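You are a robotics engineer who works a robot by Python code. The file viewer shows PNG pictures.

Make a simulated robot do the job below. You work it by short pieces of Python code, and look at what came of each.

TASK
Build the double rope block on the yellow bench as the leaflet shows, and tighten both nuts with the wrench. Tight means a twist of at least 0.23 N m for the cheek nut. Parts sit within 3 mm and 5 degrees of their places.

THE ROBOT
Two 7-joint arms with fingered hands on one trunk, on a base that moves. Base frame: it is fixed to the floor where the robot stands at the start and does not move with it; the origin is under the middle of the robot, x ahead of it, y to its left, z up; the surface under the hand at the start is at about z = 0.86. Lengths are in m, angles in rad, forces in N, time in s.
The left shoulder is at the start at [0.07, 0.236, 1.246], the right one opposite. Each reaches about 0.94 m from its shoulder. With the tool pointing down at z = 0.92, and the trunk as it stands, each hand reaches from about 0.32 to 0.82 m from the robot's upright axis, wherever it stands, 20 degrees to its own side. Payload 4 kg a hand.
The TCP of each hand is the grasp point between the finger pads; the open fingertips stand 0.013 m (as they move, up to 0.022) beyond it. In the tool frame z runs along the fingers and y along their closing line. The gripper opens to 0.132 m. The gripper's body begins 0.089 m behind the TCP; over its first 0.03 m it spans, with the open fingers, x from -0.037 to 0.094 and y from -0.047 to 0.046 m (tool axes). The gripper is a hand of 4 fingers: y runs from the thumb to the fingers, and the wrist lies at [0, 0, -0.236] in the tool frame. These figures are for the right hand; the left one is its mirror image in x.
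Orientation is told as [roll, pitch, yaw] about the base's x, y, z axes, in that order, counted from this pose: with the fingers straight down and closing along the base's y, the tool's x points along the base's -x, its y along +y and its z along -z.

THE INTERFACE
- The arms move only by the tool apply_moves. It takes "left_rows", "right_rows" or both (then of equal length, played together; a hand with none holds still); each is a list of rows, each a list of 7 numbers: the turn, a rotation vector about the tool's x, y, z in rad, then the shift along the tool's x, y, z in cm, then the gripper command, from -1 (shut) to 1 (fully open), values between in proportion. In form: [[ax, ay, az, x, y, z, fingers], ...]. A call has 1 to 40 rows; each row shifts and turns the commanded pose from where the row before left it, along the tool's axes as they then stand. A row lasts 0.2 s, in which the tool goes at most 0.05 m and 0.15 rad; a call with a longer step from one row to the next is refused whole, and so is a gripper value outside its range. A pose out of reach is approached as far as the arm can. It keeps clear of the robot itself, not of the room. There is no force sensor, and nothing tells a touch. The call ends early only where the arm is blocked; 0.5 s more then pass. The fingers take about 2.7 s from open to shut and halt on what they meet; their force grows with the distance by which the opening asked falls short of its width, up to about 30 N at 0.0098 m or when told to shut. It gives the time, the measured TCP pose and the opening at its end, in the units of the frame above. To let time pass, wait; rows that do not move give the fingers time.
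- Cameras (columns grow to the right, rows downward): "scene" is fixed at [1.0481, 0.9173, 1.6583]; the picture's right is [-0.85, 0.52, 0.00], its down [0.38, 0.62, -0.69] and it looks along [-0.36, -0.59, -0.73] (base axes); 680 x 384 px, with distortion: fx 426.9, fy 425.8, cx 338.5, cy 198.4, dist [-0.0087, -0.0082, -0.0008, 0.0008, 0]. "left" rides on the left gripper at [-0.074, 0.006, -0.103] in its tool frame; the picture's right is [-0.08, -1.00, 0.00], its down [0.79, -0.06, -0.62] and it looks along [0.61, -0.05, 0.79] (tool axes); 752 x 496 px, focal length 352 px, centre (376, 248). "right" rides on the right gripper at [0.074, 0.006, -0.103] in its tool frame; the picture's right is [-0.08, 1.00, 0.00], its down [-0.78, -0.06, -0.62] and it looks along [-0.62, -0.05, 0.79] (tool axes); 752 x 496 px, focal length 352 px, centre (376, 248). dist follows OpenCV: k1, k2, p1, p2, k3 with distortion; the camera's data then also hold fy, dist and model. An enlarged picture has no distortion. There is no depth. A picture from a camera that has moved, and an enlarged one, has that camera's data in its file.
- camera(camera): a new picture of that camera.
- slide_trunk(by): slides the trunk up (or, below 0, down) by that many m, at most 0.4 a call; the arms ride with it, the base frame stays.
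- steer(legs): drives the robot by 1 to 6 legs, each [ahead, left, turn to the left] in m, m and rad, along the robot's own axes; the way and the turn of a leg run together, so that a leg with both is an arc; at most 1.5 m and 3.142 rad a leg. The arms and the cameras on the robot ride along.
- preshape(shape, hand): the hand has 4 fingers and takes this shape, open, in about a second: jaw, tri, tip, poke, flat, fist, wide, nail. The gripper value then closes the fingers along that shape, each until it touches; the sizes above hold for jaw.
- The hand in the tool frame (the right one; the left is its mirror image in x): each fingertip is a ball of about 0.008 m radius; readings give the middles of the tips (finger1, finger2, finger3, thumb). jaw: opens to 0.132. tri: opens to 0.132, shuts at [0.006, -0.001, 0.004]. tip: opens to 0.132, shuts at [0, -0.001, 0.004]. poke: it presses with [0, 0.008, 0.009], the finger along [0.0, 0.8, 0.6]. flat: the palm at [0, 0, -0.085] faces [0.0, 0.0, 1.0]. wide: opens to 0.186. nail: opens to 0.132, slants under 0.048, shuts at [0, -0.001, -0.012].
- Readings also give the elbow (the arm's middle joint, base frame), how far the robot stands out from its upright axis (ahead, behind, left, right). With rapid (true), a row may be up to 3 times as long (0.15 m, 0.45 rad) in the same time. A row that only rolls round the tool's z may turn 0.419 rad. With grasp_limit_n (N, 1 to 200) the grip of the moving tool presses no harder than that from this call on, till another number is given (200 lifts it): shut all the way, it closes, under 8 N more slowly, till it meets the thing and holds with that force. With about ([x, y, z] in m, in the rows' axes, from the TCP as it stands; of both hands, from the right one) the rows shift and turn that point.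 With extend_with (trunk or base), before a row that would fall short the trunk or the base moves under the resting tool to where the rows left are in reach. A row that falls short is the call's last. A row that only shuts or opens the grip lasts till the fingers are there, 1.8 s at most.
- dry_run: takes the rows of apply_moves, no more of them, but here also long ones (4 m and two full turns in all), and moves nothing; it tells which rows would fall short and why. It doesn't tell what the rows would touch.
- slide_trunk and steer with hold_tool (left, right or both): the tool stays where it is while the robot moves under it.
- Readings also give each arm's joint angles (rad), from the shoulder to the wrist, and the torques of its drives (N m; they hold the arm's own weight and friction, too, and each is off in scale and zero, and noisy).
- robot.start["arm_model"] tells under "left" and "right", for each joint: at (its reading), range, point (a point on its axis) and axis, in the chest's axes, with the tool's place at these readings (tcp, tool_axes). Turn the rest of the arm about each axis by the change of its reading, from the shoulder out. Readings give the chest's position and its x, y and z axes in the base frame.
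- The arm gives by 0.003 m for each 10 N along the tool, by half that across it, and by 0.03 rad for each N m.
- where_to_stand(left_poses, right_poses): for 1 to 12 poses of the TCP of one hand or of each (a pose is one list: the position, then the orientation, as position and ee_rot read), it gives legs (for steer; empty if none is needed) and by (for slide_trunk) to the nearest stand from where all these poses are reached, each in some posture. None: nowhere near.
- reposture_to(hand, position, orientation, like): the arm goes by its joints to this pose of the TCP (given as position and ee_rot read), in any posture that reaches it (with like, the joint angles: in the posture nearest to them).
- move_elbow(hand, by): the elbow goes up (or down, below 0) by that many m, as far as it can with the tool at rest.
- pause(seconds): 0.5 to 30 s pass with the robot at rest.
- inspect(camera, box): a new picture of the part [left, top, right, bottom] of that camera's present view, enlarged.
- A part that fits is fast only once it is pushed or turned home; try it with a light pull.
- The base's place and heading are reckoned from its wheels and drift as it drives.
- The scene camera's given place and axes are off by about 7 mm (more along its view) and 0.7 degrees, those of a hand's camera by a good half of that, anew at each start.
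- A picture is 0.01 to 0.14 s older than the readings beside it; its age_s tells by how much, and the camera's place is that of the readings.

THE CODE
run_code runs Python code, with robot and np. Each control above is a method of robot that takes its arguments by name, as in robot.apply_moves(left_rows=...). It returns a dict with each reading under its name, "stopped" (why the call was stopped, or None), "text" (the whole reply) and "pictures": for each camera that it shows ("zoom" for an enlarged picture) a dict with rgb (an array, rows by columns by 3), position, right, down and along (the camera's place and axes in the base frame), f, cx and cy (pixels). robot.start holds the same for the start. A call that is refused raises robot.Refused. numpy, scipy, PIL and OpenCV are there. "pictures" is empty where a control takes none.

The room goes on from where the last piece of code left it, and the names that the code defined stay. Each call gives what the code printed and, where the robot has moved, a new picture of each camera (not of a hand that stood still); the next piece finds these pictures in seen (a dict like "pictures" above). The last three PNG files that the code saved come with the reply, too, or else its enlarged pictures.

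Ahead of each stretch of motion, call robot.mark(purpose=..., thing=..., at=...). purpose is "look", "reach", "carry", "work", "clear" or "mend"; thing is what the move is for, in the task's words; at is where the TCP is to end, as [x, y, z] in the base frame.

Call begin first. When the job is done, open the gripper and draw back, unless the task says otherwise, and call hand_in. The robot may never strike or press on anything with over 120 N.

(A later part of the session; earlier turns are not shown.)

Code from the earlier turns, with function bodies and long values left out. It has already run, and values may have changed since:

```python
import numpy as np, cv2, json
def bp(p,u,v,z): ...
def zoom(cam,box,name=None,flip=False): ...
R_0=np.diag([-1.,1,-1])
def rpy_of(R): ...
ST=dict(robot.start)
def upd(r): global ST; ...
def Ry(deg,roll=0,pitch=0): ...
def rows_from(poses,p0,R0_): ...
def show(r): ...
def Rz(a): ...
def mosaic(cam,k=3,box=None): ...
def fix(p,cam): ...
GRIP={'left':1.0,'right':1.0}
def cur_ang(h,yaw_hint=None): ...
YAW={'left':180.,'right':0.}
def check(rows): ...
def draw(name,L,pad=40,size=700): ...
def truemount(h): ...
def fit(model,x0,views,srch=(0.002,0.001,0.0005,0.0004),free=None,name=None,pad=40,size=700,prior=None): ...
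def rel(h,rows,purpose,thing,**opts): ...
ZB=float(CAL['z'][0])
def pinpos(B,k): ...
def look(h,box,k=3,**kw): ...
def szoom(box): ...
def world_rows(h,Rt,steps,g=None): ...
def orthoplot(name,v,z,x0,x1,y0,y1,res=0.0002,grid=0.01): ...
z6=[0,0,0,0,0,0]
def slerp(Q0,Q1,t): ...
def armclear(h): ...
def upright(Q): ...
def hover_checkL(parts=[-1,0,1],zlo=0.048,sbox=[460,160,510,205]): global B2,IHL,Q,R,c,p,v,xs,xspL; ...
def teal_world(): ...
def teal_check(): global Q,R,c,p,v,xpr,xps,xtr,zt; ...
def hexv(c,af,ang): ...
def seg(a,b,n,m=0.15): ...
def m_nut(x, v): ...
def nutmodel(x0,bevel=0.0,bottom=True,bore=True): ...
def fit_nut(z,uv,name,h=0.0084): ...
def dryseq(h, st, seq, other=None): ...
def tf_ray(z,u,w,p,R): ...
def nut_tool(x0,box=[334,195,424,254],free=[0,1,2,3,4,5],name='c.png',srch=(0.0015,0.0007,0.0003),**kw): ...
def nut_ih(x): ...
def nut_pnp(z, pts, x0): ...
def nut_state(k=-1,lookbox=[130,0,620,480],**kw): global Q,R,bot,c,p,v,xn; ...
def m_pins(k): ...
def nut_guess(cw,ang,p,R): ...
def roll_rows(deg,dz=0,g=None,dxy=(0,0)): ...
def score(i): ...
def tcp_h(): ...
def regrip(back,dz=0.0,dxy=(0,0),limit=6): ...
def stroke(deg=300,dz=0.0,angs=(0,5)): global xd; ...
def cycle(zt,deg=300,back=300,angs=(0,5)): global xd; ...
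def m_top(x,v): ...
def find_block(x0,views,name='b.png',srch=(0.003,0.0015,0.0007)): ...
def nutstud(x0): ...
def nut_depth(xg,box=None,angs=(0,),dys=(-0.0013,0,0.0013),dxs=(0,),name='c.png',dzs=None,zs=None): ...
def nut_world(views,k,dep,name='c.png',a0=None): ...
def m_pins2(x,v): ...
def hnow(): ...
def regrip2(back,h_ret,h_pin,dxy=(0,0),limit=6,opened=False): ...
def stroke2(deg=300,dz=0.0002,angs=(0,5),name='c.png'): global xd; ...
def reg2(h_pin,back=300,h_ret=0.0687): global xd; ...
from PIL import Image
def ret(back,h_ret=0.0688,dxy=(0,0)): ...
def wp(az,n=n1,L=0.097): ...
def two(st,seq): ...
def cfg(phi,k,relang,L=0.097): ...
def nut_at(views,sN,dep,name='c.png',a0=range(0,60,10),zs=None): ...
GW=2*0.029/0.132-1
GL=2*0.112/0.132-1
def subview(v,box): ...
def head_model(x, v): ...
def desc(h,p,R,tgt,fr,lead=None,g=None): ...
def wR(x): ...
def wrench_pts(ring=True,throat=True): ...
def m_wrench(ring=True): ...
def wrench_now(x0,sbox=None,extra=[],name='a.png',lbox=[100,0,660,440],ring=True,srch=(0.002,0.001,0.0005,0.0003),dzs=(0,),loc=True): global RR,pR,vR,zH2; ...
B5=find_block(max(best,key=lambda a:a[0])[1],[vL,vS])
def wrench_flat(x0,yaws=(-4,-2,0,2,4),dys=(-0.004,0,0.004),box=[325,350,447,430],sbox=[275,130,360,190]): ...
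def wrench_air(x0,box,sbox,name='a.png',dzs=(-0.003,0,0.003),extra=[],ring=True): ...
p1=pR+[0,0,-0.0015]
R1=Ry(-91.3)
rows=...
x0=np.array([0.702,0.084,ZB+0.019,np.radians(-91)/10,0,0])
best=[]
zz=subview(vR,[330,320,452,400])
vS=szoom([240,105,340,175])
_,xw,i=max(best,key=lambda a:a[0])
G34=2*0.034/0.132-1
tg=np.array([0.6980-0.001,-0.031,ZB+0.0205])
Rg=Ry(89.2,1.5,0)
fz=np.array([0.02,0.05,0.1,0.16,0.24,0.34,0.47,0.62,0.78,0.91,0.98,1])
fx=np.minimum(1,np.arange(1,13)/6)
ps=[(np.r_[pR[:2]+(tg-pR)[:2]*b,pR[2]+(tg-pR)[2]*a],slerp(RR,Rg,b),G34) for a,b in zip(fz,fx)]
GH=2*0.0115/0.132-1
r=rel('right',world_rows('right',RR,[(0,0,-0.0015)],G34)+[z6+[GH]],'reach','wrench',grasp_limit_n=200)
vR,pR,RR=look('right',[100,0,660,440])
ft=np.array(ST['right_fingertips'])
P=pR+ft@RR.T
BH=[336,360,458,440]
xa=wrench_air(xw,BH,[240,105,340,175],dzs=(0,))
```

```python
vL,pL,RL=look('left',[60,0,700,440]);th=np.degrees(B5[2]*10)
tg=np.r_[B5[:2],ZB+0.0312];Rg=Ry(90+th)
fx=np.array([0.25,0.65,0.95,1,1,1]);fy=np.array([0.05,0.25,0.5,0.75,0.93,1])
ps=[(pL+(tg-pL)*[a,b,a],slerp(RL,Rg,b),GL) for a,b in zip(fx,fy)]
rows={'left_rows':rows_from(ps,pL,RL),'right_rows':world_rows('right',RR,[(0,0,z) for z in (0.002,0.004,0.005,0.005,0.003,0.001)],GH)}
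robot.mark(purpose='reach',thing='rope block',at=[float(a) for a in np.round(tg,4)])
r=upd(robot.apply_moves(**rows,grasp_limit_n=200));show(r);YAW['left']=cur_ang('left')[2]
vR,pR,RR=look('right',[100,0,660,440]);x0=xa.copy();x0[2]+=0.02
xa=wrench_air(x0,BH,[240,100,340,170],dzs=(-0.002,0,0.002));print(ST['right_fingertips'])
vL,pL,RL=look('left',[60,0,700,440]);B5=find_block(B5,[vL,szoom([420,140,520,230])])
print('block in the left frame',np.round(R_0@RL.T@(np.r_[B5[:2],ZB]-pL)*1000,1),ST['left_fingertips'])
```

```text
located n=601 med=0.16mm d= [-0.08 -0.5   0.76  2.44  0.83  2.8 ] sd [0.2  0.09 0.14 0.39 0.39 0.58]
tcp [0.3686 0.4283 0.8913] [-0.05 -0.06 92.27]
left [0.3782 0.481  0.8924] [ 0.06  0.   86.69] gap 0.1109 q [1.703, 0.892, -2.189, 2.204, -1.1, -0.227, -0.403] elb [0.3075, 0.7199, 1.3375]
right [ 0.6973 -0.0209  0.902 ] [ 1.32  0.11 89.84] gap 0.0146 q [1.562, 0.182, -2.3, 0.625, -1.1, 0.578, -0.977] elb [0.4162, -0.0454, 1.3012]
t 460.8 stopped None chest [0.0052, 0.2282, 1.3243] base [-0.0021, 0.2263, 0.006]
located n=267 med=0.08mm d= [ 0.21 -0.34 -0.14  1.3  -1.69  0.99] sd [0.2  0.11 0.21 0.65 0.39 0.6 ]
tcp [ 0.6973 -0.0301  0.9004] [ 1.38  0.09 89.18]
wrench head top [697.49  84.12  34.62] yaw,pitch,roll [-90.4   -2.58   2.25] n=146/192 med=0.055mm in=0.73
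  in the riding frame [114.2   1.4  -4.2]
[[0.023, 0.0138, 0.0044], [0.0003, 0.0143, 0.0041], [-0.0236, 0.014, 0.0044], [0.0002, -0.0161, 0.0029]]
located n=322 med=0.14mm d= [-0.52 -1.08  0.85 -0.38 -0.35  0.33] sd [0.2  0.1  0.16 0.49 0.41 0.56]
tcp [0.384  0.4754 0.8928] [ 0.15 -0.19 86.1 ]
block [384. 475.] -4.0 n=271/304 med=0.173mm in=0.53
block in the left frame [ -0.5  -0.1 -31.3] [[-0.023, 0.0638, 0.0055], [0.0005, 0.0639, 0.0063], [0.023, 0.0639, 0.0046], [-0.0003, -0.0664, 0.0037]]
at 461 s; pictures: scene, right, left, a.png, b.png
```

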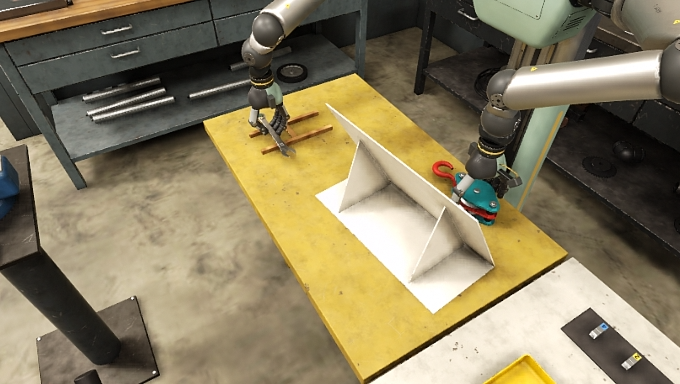

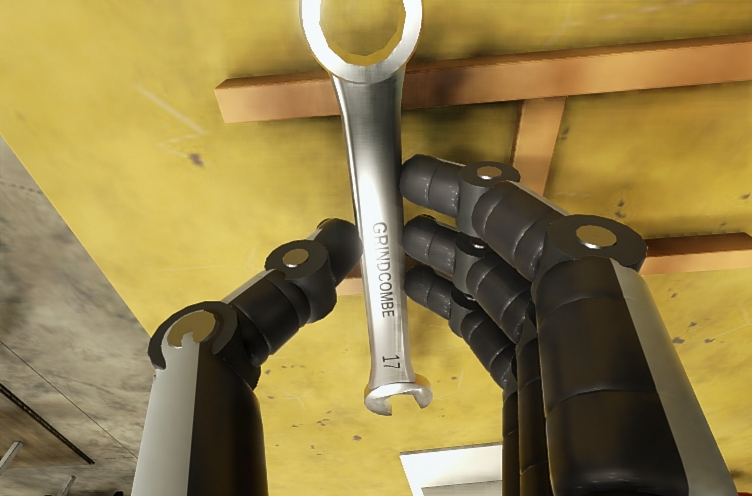

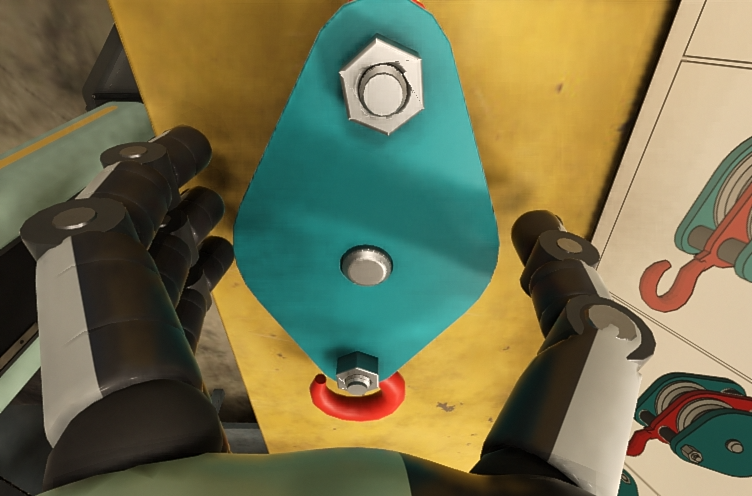

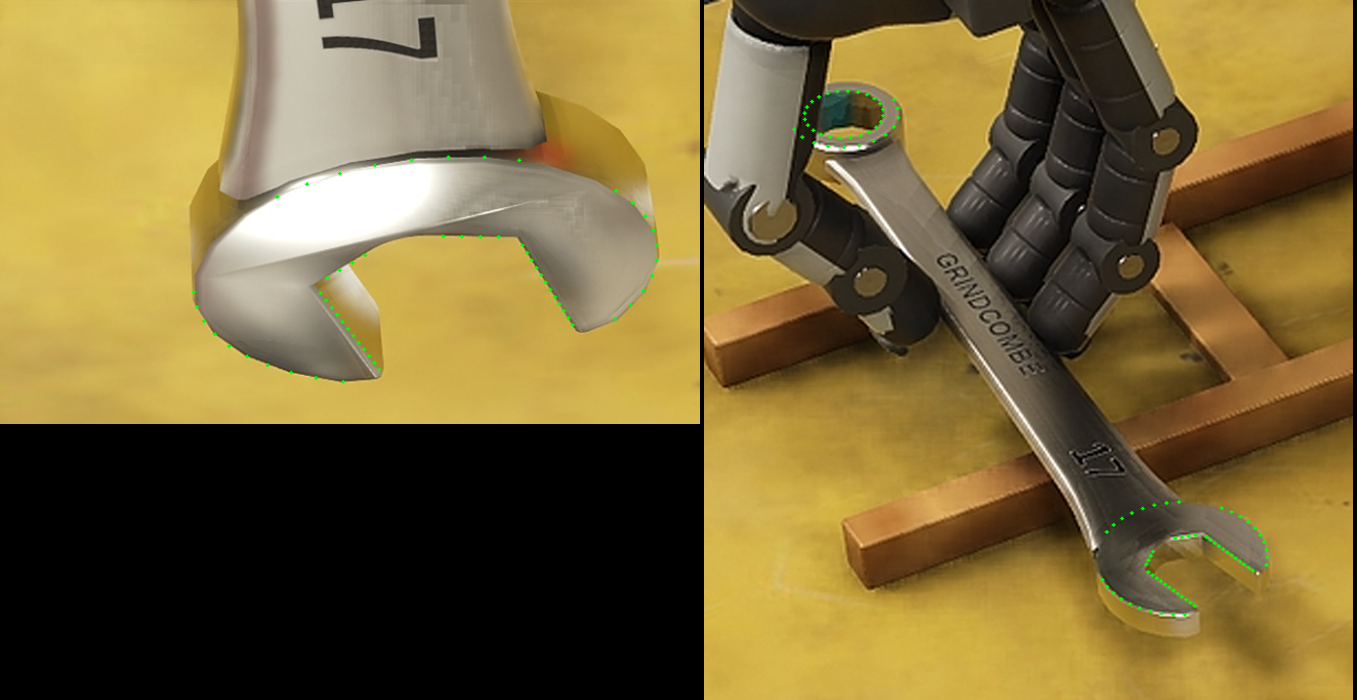

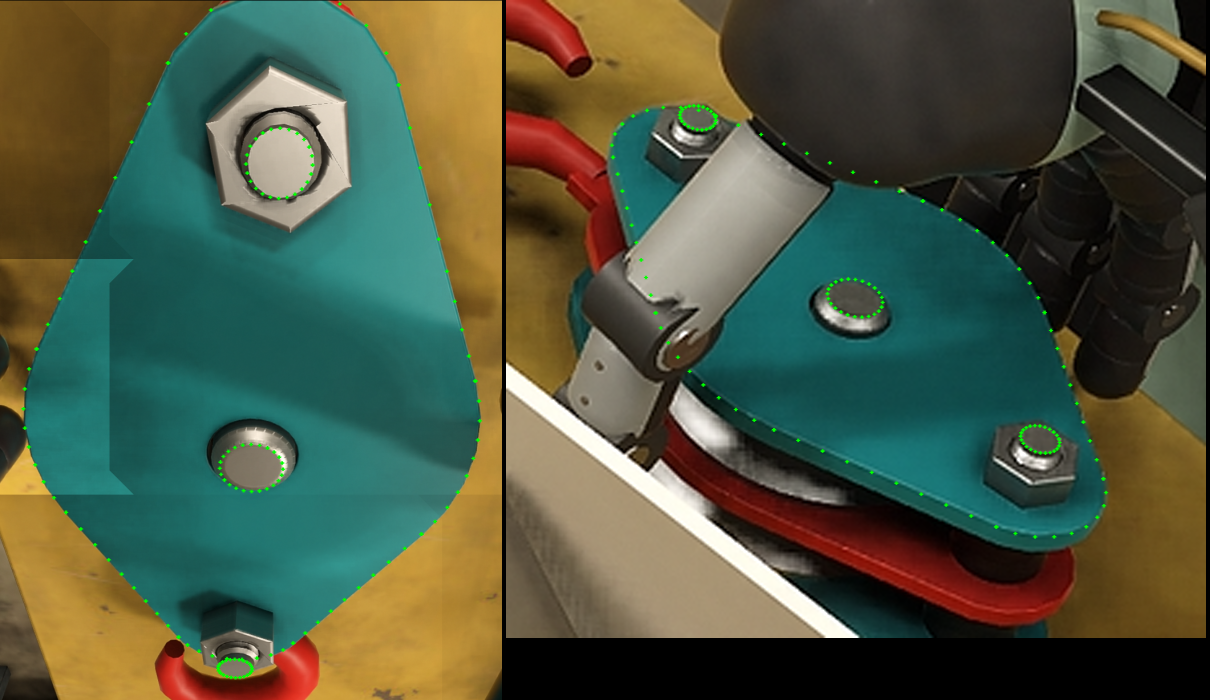

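```python
GB=2*0.079/0.132-1
r=rel('left',[z6+[GB]],'reach','rope block',grasp_limit_n=200)
def block_tf(x0=None,name='b.png',box=[200,0,540,400]):
    # the block's top in the frame that rides with the left hand
    v=fix(mosaic('left',3,box),'left');v['cx']+=0.5;v['cy']+=0.5;t,M=truemount('left')
    Rb=np.array([v['right'],v['down'],v['along']]);v['position']=R_0@t;v['right'],v['down'],v['along']=(R_0@M).T
    return v
vR,pR,RR=look('right',[100,0,660,440])
xa=wrench_air(xa,BH,[240,100,340,170],dzs=(-0.004,-0.002,0));print(ST['right_fingertips'])
vL,pL,RL=look('left',[60,0,700,440]);B5=find_block(B5,[vL,szoom([420,140,520,230])])
print('block in the left frame',np.round(R_0@RL.T@(np.r_[B5[:2],ZB]-pL)*1000,1),ST['left_joint torques'])
```

```text
left [0.3791 0.4774 0.8946] [ 0.   -0.11 86.69] gap 0.0754 q [1.707, 0.89, -2.185, 2.21, -1.101, -0.227, -0.396] elb [0.3043, 0.718, 1.3377]
right [ 0.6964 -0.0225  0.9015] [ 1.32 -0.11 89.73] gap 0.0102 q [1.564, 0.183, -2.297, 0.63, -1.101, 0.574, -0.977] elb [0.4187, -0.0461, 1.3011]
t 462.7 stopped None chest [0.0043, 0.2279, 1.3258] base [-0.0021, 0.2262, 0.006]
[[-0.0224, 0.0465, 0.0053], [-0.0001, 0.0479, 0.0061], [0.0228, 0.0419, 0.005], [-0.0002, -0.047, 0.0037]]
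located n=183 med=0.14mm d= [ 0.15  0.72 -1.79  0.54  3.72 -1.35] sd [0.27 0.14 0.27 0.84 0.47 0.76]
tcp [ 0.6961 -0.0305  0.9009] [ 1.43 -0.02 89.13]
wrench head top [695.27  84.71  34.16] yaw,pitch,roll [-89.26  -2.61   4.75] n=43/192 med=0.133mm in=0.56
  in the riding frame [115.2   2.4  -5.4]
[[0.0236, 0.0134, 0.005], [0.0004, 0.0124, 0.0043], [-0.0236, 0.014, 0.0044], [0.0004, -0.0145, 0.0038]]
located n=20 med=0.22mm d= [ 1.06 -2.41  0.32 -0.23 -0.32 -1.98] sd [0.33 0.23 0.44 1.21 1.46 1.05]
tcp [0.3851 0.4742 0.8926] [-0.04 -0.19 85.82]
block [383.6 475. ] -4.7 n=82/304 med=0.368mm in=0.33
block in the left frame [  0.6   1.6 -31.1] [11.67, 0.27, 3.51, 0.16, -0.88, -0.22, -0.05]
at 475 s; pictures: scene, right, left, a.png, b.png
```

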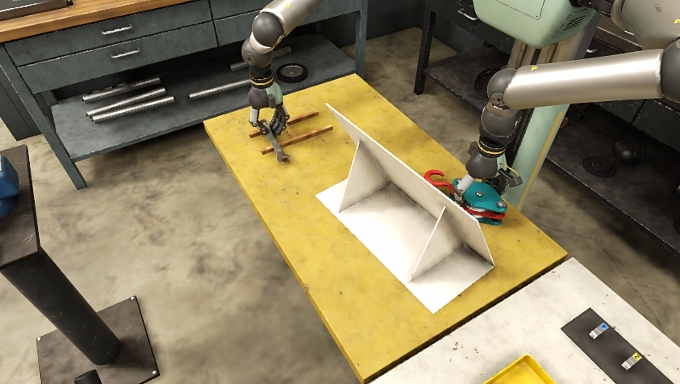

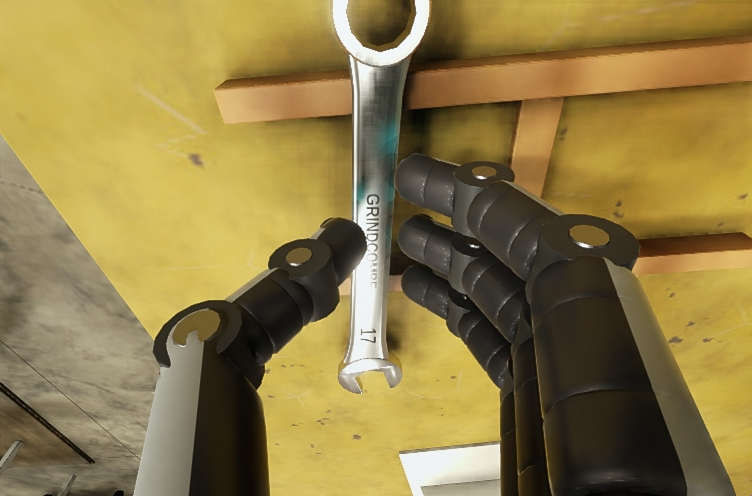

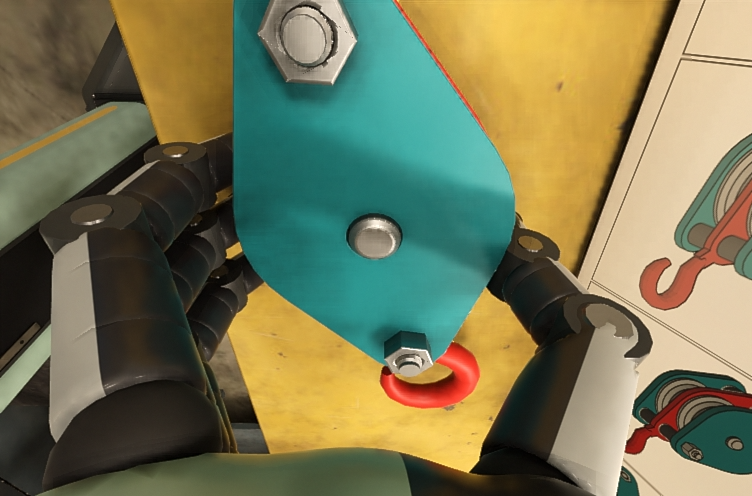

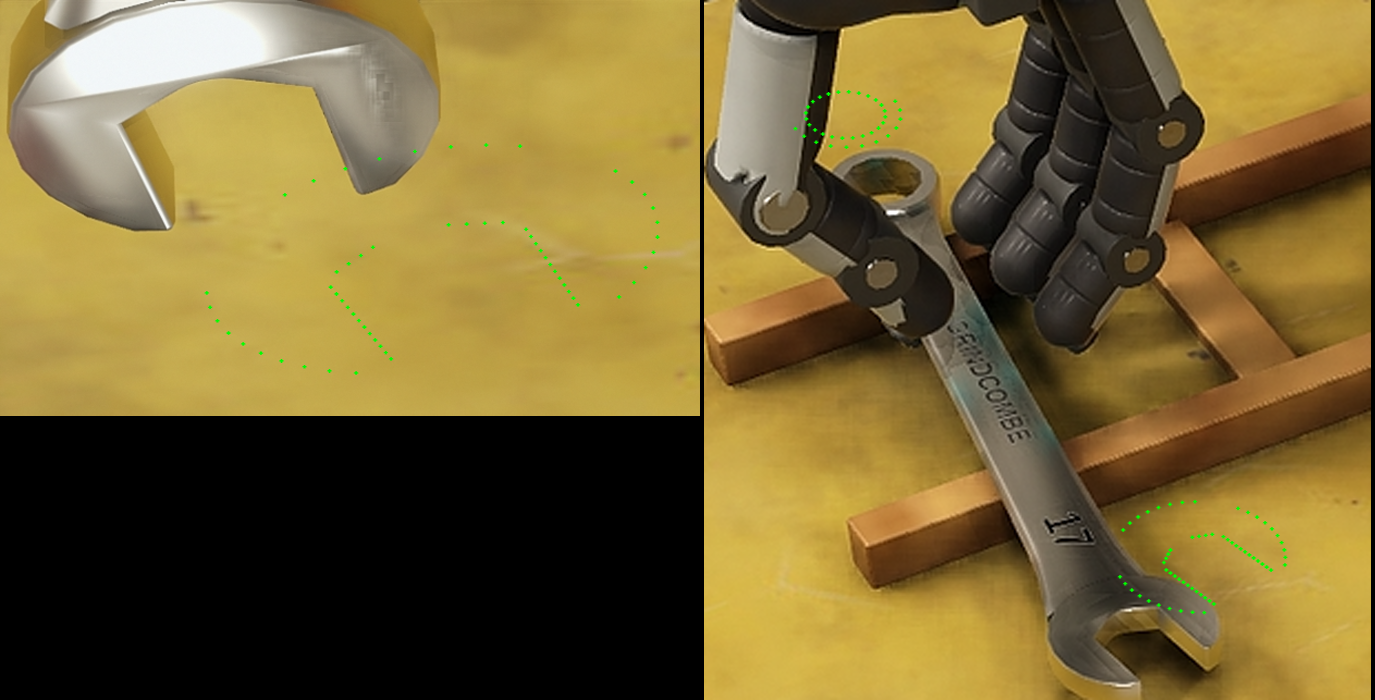

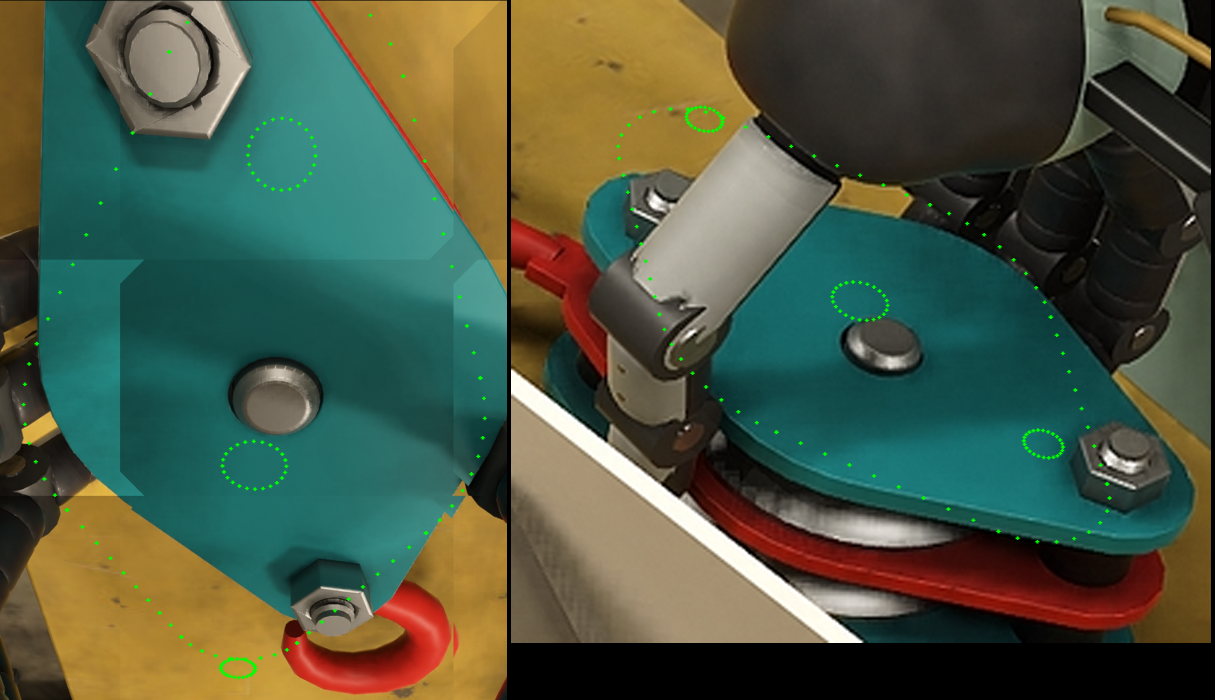

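```python
r=upd(robot.pause(seconds=0.5));show(r);print(ST['left_fingertips'],ST['left_joint torques'])
vL,pL,RL=look('left',[60,0,700,440]);vS=szoom([425,150,525,235])
def block_search(c,ths,views,ds=((0,0),),name='b.png'):
    best=[]
    for th in ths:
        for d in ds:
            x,i=fit(m_top,np.array([c[0]+d[0],c[1]+d[1],np.radians(th)/10,0]),views,free=[0,1,2],srch=(0.004,0.002,0.0007));best.append((score(i),x))
    return find_block(max(best,key=lambda a:a[0])[1],views,name=name)
c=bp(vL,(375-60)*3,239*3,ZB+0.0576)[:2]
B6=block_search(c,(12,16,20,24,28),[vL,vS])
print('block in the left frame',np.round(R_0@RL.T@(np.r_[B6[:2],ZB]-pL)*1000,1))
vR,pR,RR=look('right',[100,0,660,440]);zz=subview(vR,[310,335,432,415]);vS=szoom([240,105,340,175])
c=bp(zz,370,250,ZB+0.02);best=[]
for yw in (-99,-97,-95,-93):
  for dy in (-0.004,0,0.004):
    x,i=fit(m_wrench(),np.array([c[0],c[1]+dy,ZB+0.02,np.radians(yw)/10,0,0]),[zz,vS],free=[0,1,2,3,4],srch=(0.003,0.0015,0.0006,0.0003));best.append((score(i),x,i))
_,xw,i=max(best,key=lambda a:a[0]);print('wrench',np.round((xw[:3]-[0,0,ZB])*1000,2),np.round(np.degrees(xw[3:]*10),2),i)
draw('a.png',[(v,m_wrench()(xw,v)[0]) for v in (zz,vS)],40,700)
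```

```text
left [0.3794 0.4804 0.8931] [ 0.17 -0.06 86.69] gap 0.0758 q [1.705, 0.892, -2.189, 2.206, -1.101, -0.227, -0.401] elb [0.3042, 0.7197, 1.3367]
right [ 0.6976 -0.0199  0.9017] [ 1.32  0.   89.84] gap 0.0102 q [1.564, 0.185, -2.297, 0.63, -1.101, 0.574, -0.977] elb [0.4187, -0.0461, 1.3011]
t 475.3 stopped None chest [0.0054, 0.2283, 1.3242] base [-0.0021, 0.2263, 0.006]
[[-0.0224, 0.0465, 0.0053], [0.0007, 0.0471, 0.0053], [0.0228, 0.0419, 0.005], [0.0006, -0.0507, 0.0035]] [13.08, -1.74, 5.64, 2.05, 0.04, -0.02, 0.01]
located n=398 med=0.15mm d= [-0.68 -1.83  1.16  0.72  1.41  1.49] sd [0.19 0.11 0.18 0.49 0.51 0.51]
tcp [0.3834 0.4751 0.8933] [ 0.13 -0.2  86.1 ]
block [386.1 486.1] 14.4 n=268/304 med=0.146mm in=0.58
block in the left frame [ 11.   -2.  -31.9]
located n=235 med=0.08mm d= [ 0.89  0.47 -1.43 -1.44  0.19  0.71] sd [0.22 0.12 0.24 0.75 0.41 0.65]
tcp [ 0.6969 -0.0305  0.9012] [ 1.35 -0.02 89.18]
wrench [713.05  83.13  20.29] [-98.15   0.75   0.  ] n=135/192 med=0.134mm in=0.66
at 476 s; pictures: scene, b.png, a.png
```

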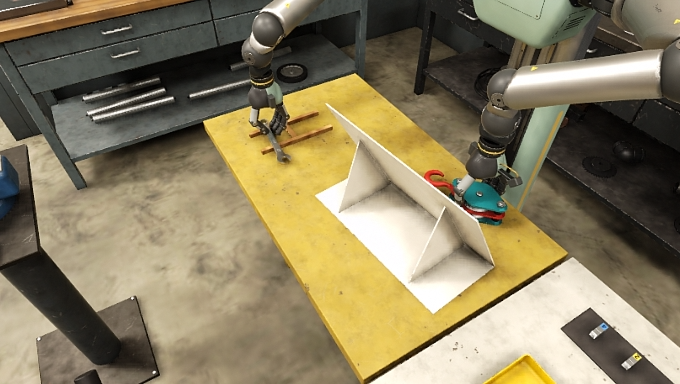

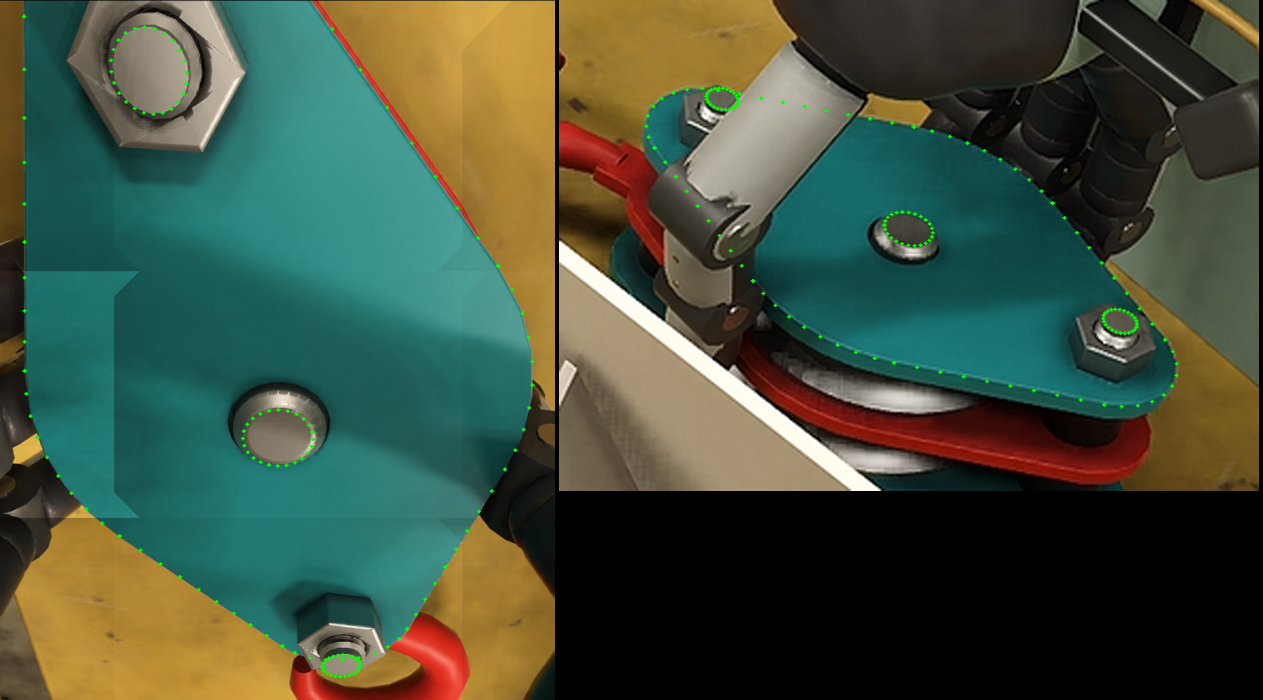

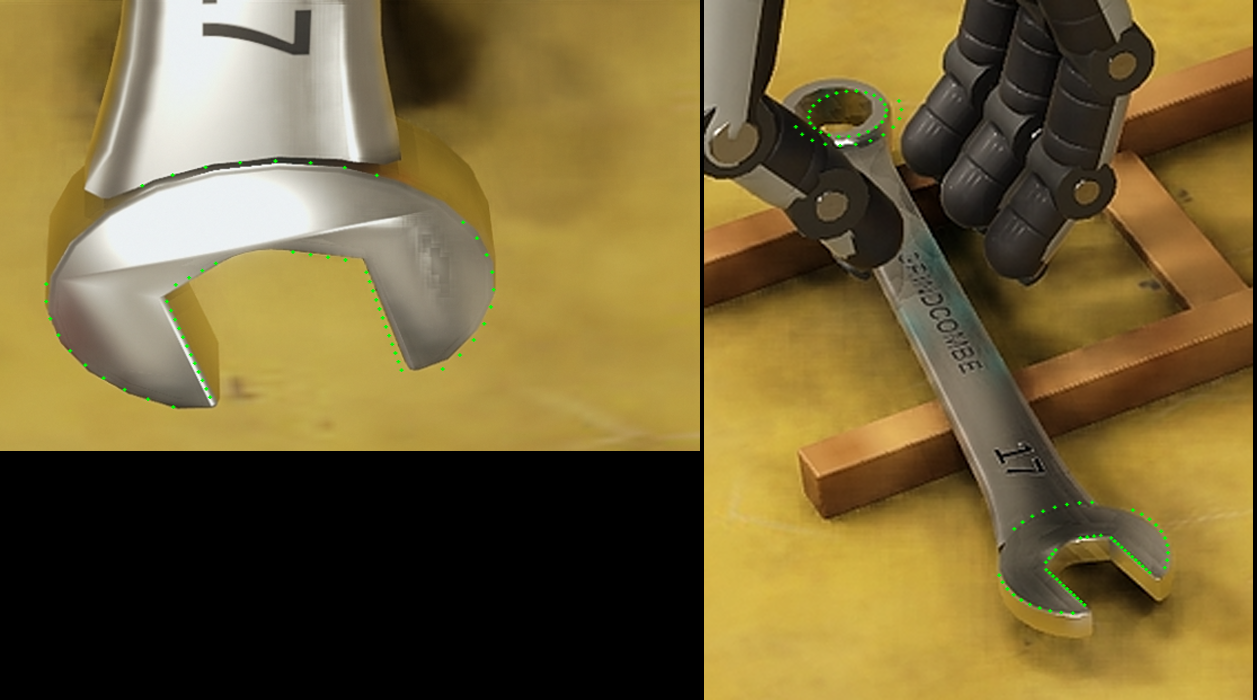

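```python
Rend=Ry(86.1-160)
d=np.array([0.362,0.415,0])-(np.r_[pL[:2],0]+Rz(np.radians(86.1-160))@np.array([0.009,-0.002,0]));print(d)
rows=roll_rows(160,0,GB)+world_rows('left',Rend,[d*f for f in (0.15,0.3,0.3,0.18,0.07)],GB)
print(check({'left_rows':rows}))
r=rel('left',rows,'carry','rope block');print(ST['left_joint torques'])
vL,pL,RL=look('left',[60,0,700,440]);vS=szoom([415,135,525,225])
Image.fromarray(vS['rgb']).save('c.png')
```

```text
[-0.022  -0.0509  0.    ]
left hand would fall short: row 8, 9 (row 8: joint 3, 7 at its end (1 is at the shoulder); short by 0.002 m and 0.105 rad; another posture of the arm reaches the last pose; with extend_with the robot looks for a place from which the rows are in reach)
left [0.3772 0.4779 0.8929] [  0.11   0.23 -66.69] gap 0.0759 q [1.951, 0.703, -2.548, 2.225, -0.819, -0.168, -2.998] elb [0.3319, 0.676, 1.4019]
right [ 0.6974 -0.0199  0.9016] [ 1.26  0.   89.84] gap 0.0102 q [1.564, 0.185, -2.293, 0.63, -1.103, 0.572, -0.979] elb [0.4173, -0.0473, 1.3026]
t 477.8 stopped None chest [0.0052, 0.2281, 1.3242] base [-0.0021, 0.2263, 0.006]
t: 477.8
left_position: [0.3772, 0.4779, 0.8929]
left_ee_rot: [0.002, 0.004, -1.164]
left_finger_gap: 0.0759
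left_shape: jaw
left_fingertips: [[-0.0232, 0.045, 0.0053], [-0.0005, 0.0457, 0.005], [0.023, 0.045, 0.0055], [0.0001, -0.0511, 0.0026]]
left_joint angles: [1.951, 0.703, -2.548, 2.225, -0.819, -0.168, -2.998]
left_joint torques: [14.27, -3.17, 3.9, 0.27, -0.63, -0.32, -0.16]
left_elbow: [0.3319, 0.676, 1.4019]
left hand out of reach, approached as far as the arm can: row 8 (row 8: joint 3, 7 at its end (1 is at the shoulder); short by 0.001 m and 0.105 rad)
right_position: [0.6974, -0.0199, 0.9016]
right_ee_rot: [0.022, 0.0, 1.568]
right_finger_gap: 0.0102
right_shape: jaw
right_fingertips: [[0.0236, 0.0134, 0.005], [0.0004, 0.0124, 0.0043], [-0.0236, 0.014, 0.0044], [0.0004, -0.0145, 0.0038]]
right_joint angles: [1.564, 0.185, -2.293, 0.63, -1.103, 0.572, -0.979]
right_joint torques: [25.55, -1.75, 3.97, 0.39, 0.09, -0.03, -0.19]
right_elbow: [0.4173, -0.0473, 1.3026]
left joints allow a turn about the tool's z of: [0.0, -6.109]
trunk travel left (down, up): [-0.803, 0.137]
robot x, y, heading: [-0.0021, 0.2263, 0.006]
stands out: [0.757, 0.288, 0.529, 0.356]
chest position: [0.0052, 0.2281, 1.3242]
chest axes: [[1.0, 0.0074, -0.0038], [-0.0074, 1.0, -0.0005], [0.0038, 0.0005, 1.0]]
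[[-0.0232, 0.045, 0.0053], [-0.0005, 0.0457, 0.005], [0.023, 0.045, 0.0055], [0.0001, -0.0511, 0.0026]]
[14.27, -3.17, 3.9, 0.27, -0.63, -0.32, -0.16]
located n=223 med=0.17mm d= [ 0.39  0.09 -0.27 -0.87 -1.12  1.11] sd [0.24 0.17 0.19 0.71 0.8  0.65]
tcp [0.3842 0.4719 0.8935] [  0.14   0.16 -67.22]
at 478 s; pictures: scene, left, c.png
```

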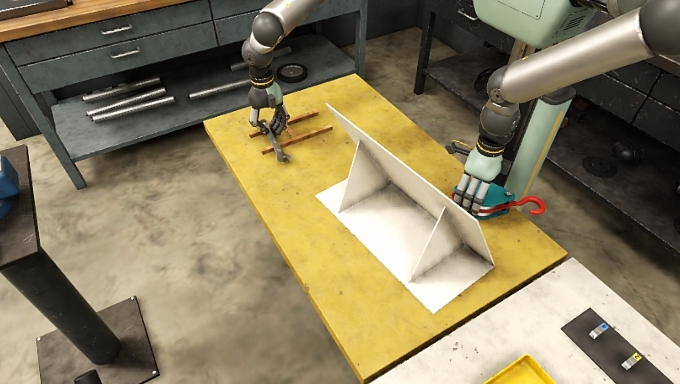

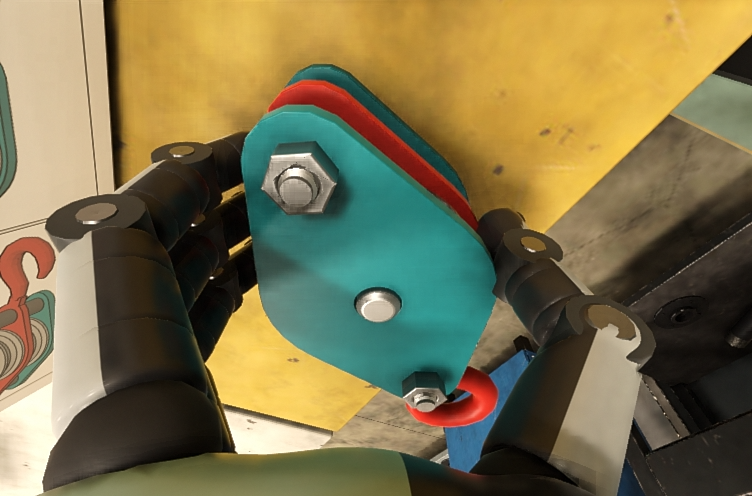

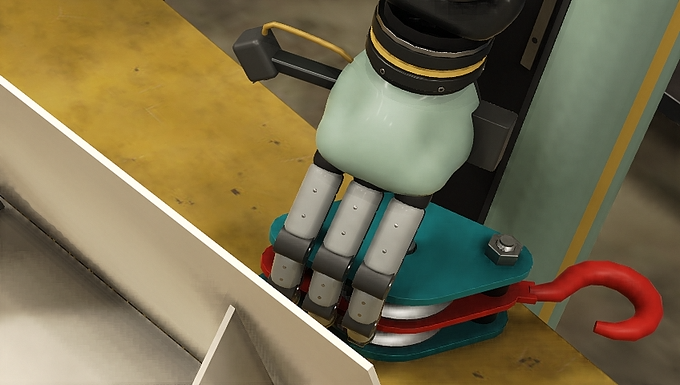

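```python
c=bp(vL,(378-60)*3,306*3,ZB+0.0576)[:2];print(c)
B6=block_search(c,(-145,-140,-135,-130,-125),[vL,vS])
print('block in the left frame',np.round(R_0@RL.T@(np.r_[B6[:2],ZB]-pL)*1000,1),pinpos(B6,1),pinpos(B6,-1))
```

```text
[0.3732 0.4844]
block [371.7 487.2] -131.1 n=238/304 med=0.208mm in=0.49
block in the left frame [-18.8  -5.6 -32.1] [0.414  0.4503] [0.3294 0.524 ]
at 478 s; pictures: b.png
```

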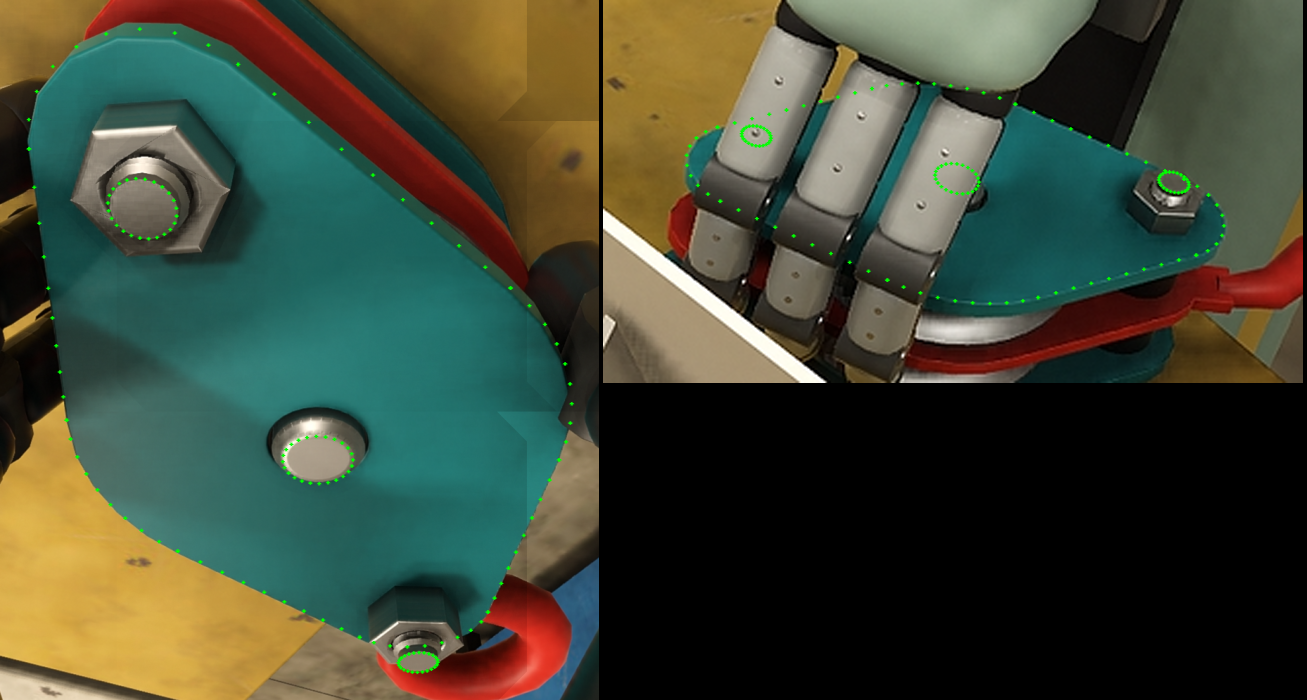

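```python
GP=2*0.038/0.132-1
th=np.degrees(B6[2]*10);ax=np.radians(th+270);ua=np.array([np.cos(ax),np.sin(ax)])   # from the middle towards nut 1
yw=(th+270)%360;uy=np.array([-ua[1],ua[0]])                                          # tool y, towards the fingers
T1=pinpos(B6,-1)-0.0115*ua-0.005*uy;print(yw,T1)
y0=np.degrees(rpy_of(RL))[2]
rows=[z6+[GL]]+world_rows('left',RL,[(0,0,0.012),(0,0,0.024),(0,0,0.018)],GL)+roll_rows(-(yw-y0),0,GP)
p1=pL+[0,0,0.054];R1=Ry(yw);tg=np.r_[T1,ZB+0.0695]
rows+=world_rows('left',R1,[(tg-p1)*[a,a,b] for a,b in ((0.25,0),(0.4,0),(0.3,0.1),(0.05,0.5),(0,0.4))],GP)
d=check({'left_rows':rows});print(d)
if 'every row' in d:
    r=rel('left',rows,'reach','rope block',grasp_limit_n=200)
    robot.mark(purpose='reach',thing='wrench',at=[0.70,-0.007,0.872])
    r=upd(robot.preshape(shape='nail',hand='right'));GRIP['right']=1
    vL,pL,RL=look('left',[60,0,700,440]);B6=find_block(B6,[vL,szoom([425,150,535,240])])
    print('nut 1 in the left frame',np.round(R_0@RL.T@(np.r_[pinpos(B6,-1),ZB]-pL)*1000,1))
    vR,pR,RR=look('right',[100,0,660,440]);zz=subview(vR,[310,335,432,415]);vS=szoom([240,105,340,175]);best=[]
    for yw_ in (-98,-97,-96,-95):
      for dy in (-0.002,0,0.002):
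        x,i=fit(m_wrench(),np.array([xw[0],xw[1]+dy,ZB+0.0198,np.radians(yw_)/10,0,0]),[zz,vS],free=[0,1,2,3,4],srch=(0.002,0.001,0.0006,0.0003));best.append((score(i),x,i))
    _,xw,i=max(best,key=lambda a:a[0]);print('wrench',np.round((xw[:3]-[0,0,ZB])*1000,2),np.round(np.degrees(xw[3:]*10),2),i)
    draw('a.png',[(v,m_wrench()(xw,v)[0]) for v in (zz,vS)],40,700)
```

```text
138.91590512752376 [0.3414 0.5202]
every row is in reach
left [0.3354 0.5274 0.93  ] [ -0.06  -0.11 139.06] gap 0.0386 q [1.761, 1.157, -2.131, 2.379, -1.244, -0.223, 0.443] elb [0.2303, 0.7729, 1.3392]
right [ 0.6969 -0.0201  0.9008] [ 1.32  0.   89.84] gap 0.0102 q [1.564, 0.185, -2.293, 0.628, -1.105, 0.572, -0.981] elb [0.4173, -0.0473, 1.3026]
t 483.0 stopped None chest [0.0044, 0.2286, 1.3227] base [-0.0021, 0.2263, 0.006]
[[-0.0231, 0.0275, 0.0043], [0.0007, 0.0274, 0.0047], [0.0229, 0.0266, 0.0047], [0.0001, -0.0275, 0.0029]]
located n=339 med=0.15mm d= [-1.07 -1.15  0.67  1.26  0.69  1.05] sd [0.18 0.16 0.2  0.48 0.99 0.39]
tcp [0.3412 0.5226 0.9303] [ -0.07  -0.17 138.54]
block [372.2 488.6] -131.9 n=269/304 med=0.143mm in=0.62
nut 1 in the left frame [ 10.1   4.6 -68.8]
located n=666 med=0.09mm d= [ 1.    0.45 -1.59 -1.27  0.19  0.85] sd [0.12 0.06 0.09 0.27 0.23 0.34]
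tcp [ 0.6966 -0.0302  0.9007] [ 1.37 -0.01 89.19]
wrench [713.01  83.29  20.23] [-97.94   0.84   0.  ] n=140/192 med=0.136mm in=0.66
at 484 s; pictures: scene, right, left, b.png, a.png
```

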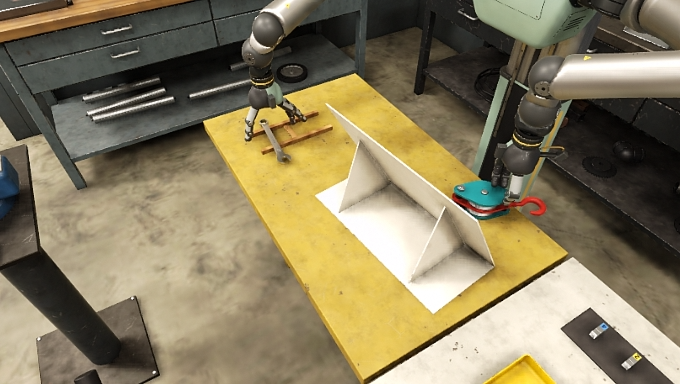

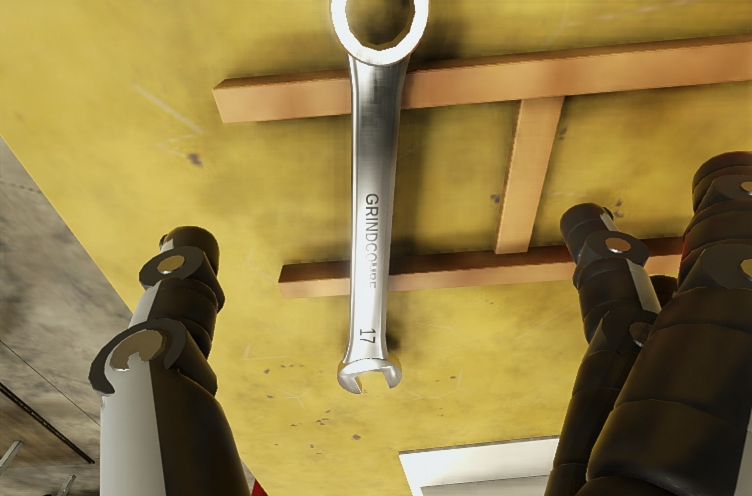

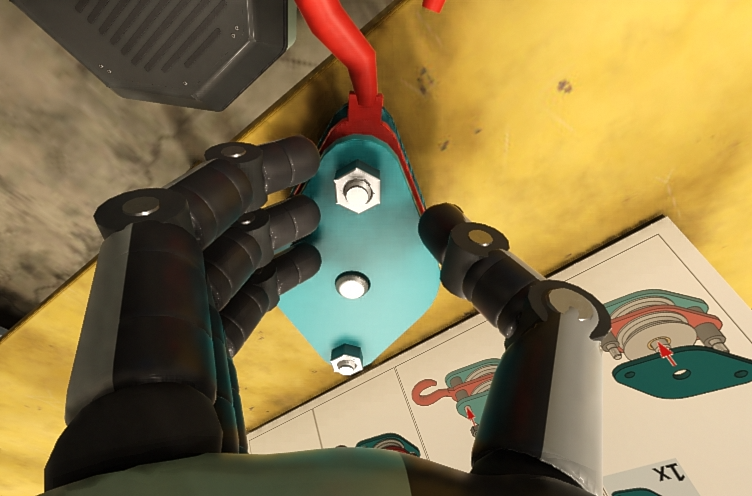

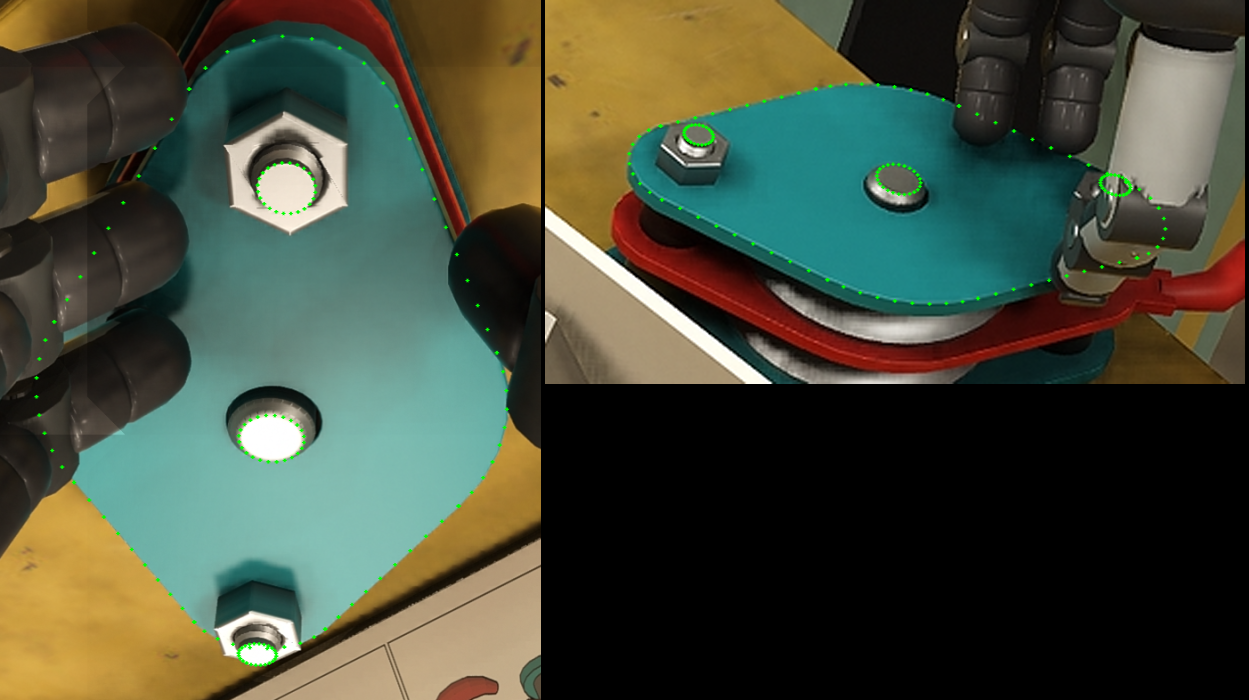

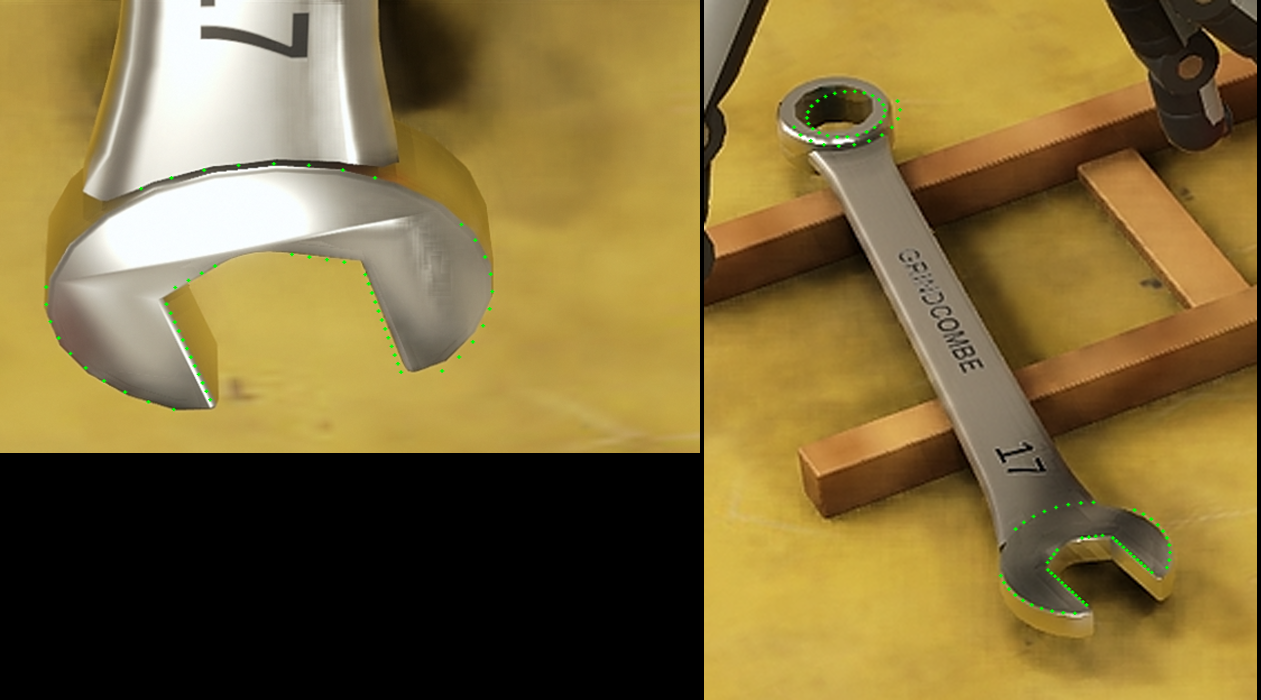

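```python
th=np.degrees(B6[2]*10);ax=np.radians(th+270);ua=np.array([np.cos(ax),np.sin(ax),0]);uy=np.array([-ua[1],ua[0],0])
piv=np.r_[B6[:2],0]-0.043*ua
p0=pL-0.0100*uy-0.001*ua;p0[2]=ZB+0.0688
ps=[(pL+(p0-pL)*0.5,RL,GP)]
for f in (0.03,0.15,0.33,0.53,0.72,0.88,0.97,1):
    Q=Rz(np.radians(-33*f));q=piv+Q@(p0-piv);ps.append((q,Q@RL,GP))
rows=rows_from(ps,pL,RL);d=check({'left_rows':rows});print(d)
if 'every row' in d:
    r=rel('left',rows,'carry','rope block')
    vL,pL,RL=look('left',[60,0,700,440]);Q=Rz(np.radians(-33));c=(piv+Q@(np.r_[B6[:2],0]-piv))[:2]
    B7=block_search(c,(-172,-168,-165,-162,-158),[vL,szoom([425,150,535,240])],ds=((0,0),(0.004,0),(-0.004,0)))
    print('nut 1 in the left frame',np.round(R_0@RL.T@(np.r_[pinpos(B7,-1),ZB]-pL)*1000,1),'nut 2',pinpos(B7,1))
```

```text
every row is in reach
left [0.3859 0.5538 0.9312] [  0.57  -0.57 106.46] gap 0.0384 q [1.805, 1.134, -2.138, 2.192, -1.232, -0.119, -0.283] elb [0.234, 0.7688, 1.3457]
right [ 0.6949 -0.0214  0.9019] [ 1.26  0.   89.84] gap 0.1313 q [1.564, 0.183, -2.297, 0.625, -1.107, 0.576, -0.981] elb [0.4166, -0.0451, 1.3006]
t 486.2 stopped None chest [0.0028, 0.2287, 1.3226] base [-0.0022, 0.2263, 0.006]
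[[-0.0226, 0.0292, 0.0052], [0.0001, 0.0261, 0.0052], [0.0229, 0.0266, 0.0047], [0.0001, -0.0275, 0.0029]]
located n=611 med=0.13mm d= [-1.17 -1.01  0.22  2.39  0.55  2.06] sd [0.11 0.07 0.14 0.34 0.37 0.23]
tcp [0.3925 0.5485 0.9321] [  0.45  -0.59 105.86]
block [393.  504.6] -154.0 n=262/304 med=0.154mm in=0.61
nut 1 in the left frame [ 12.1  20.8 -70.9] nut 2 [0.4176 0.4542]
at 486 s; pictures: scene, left, b.png
```

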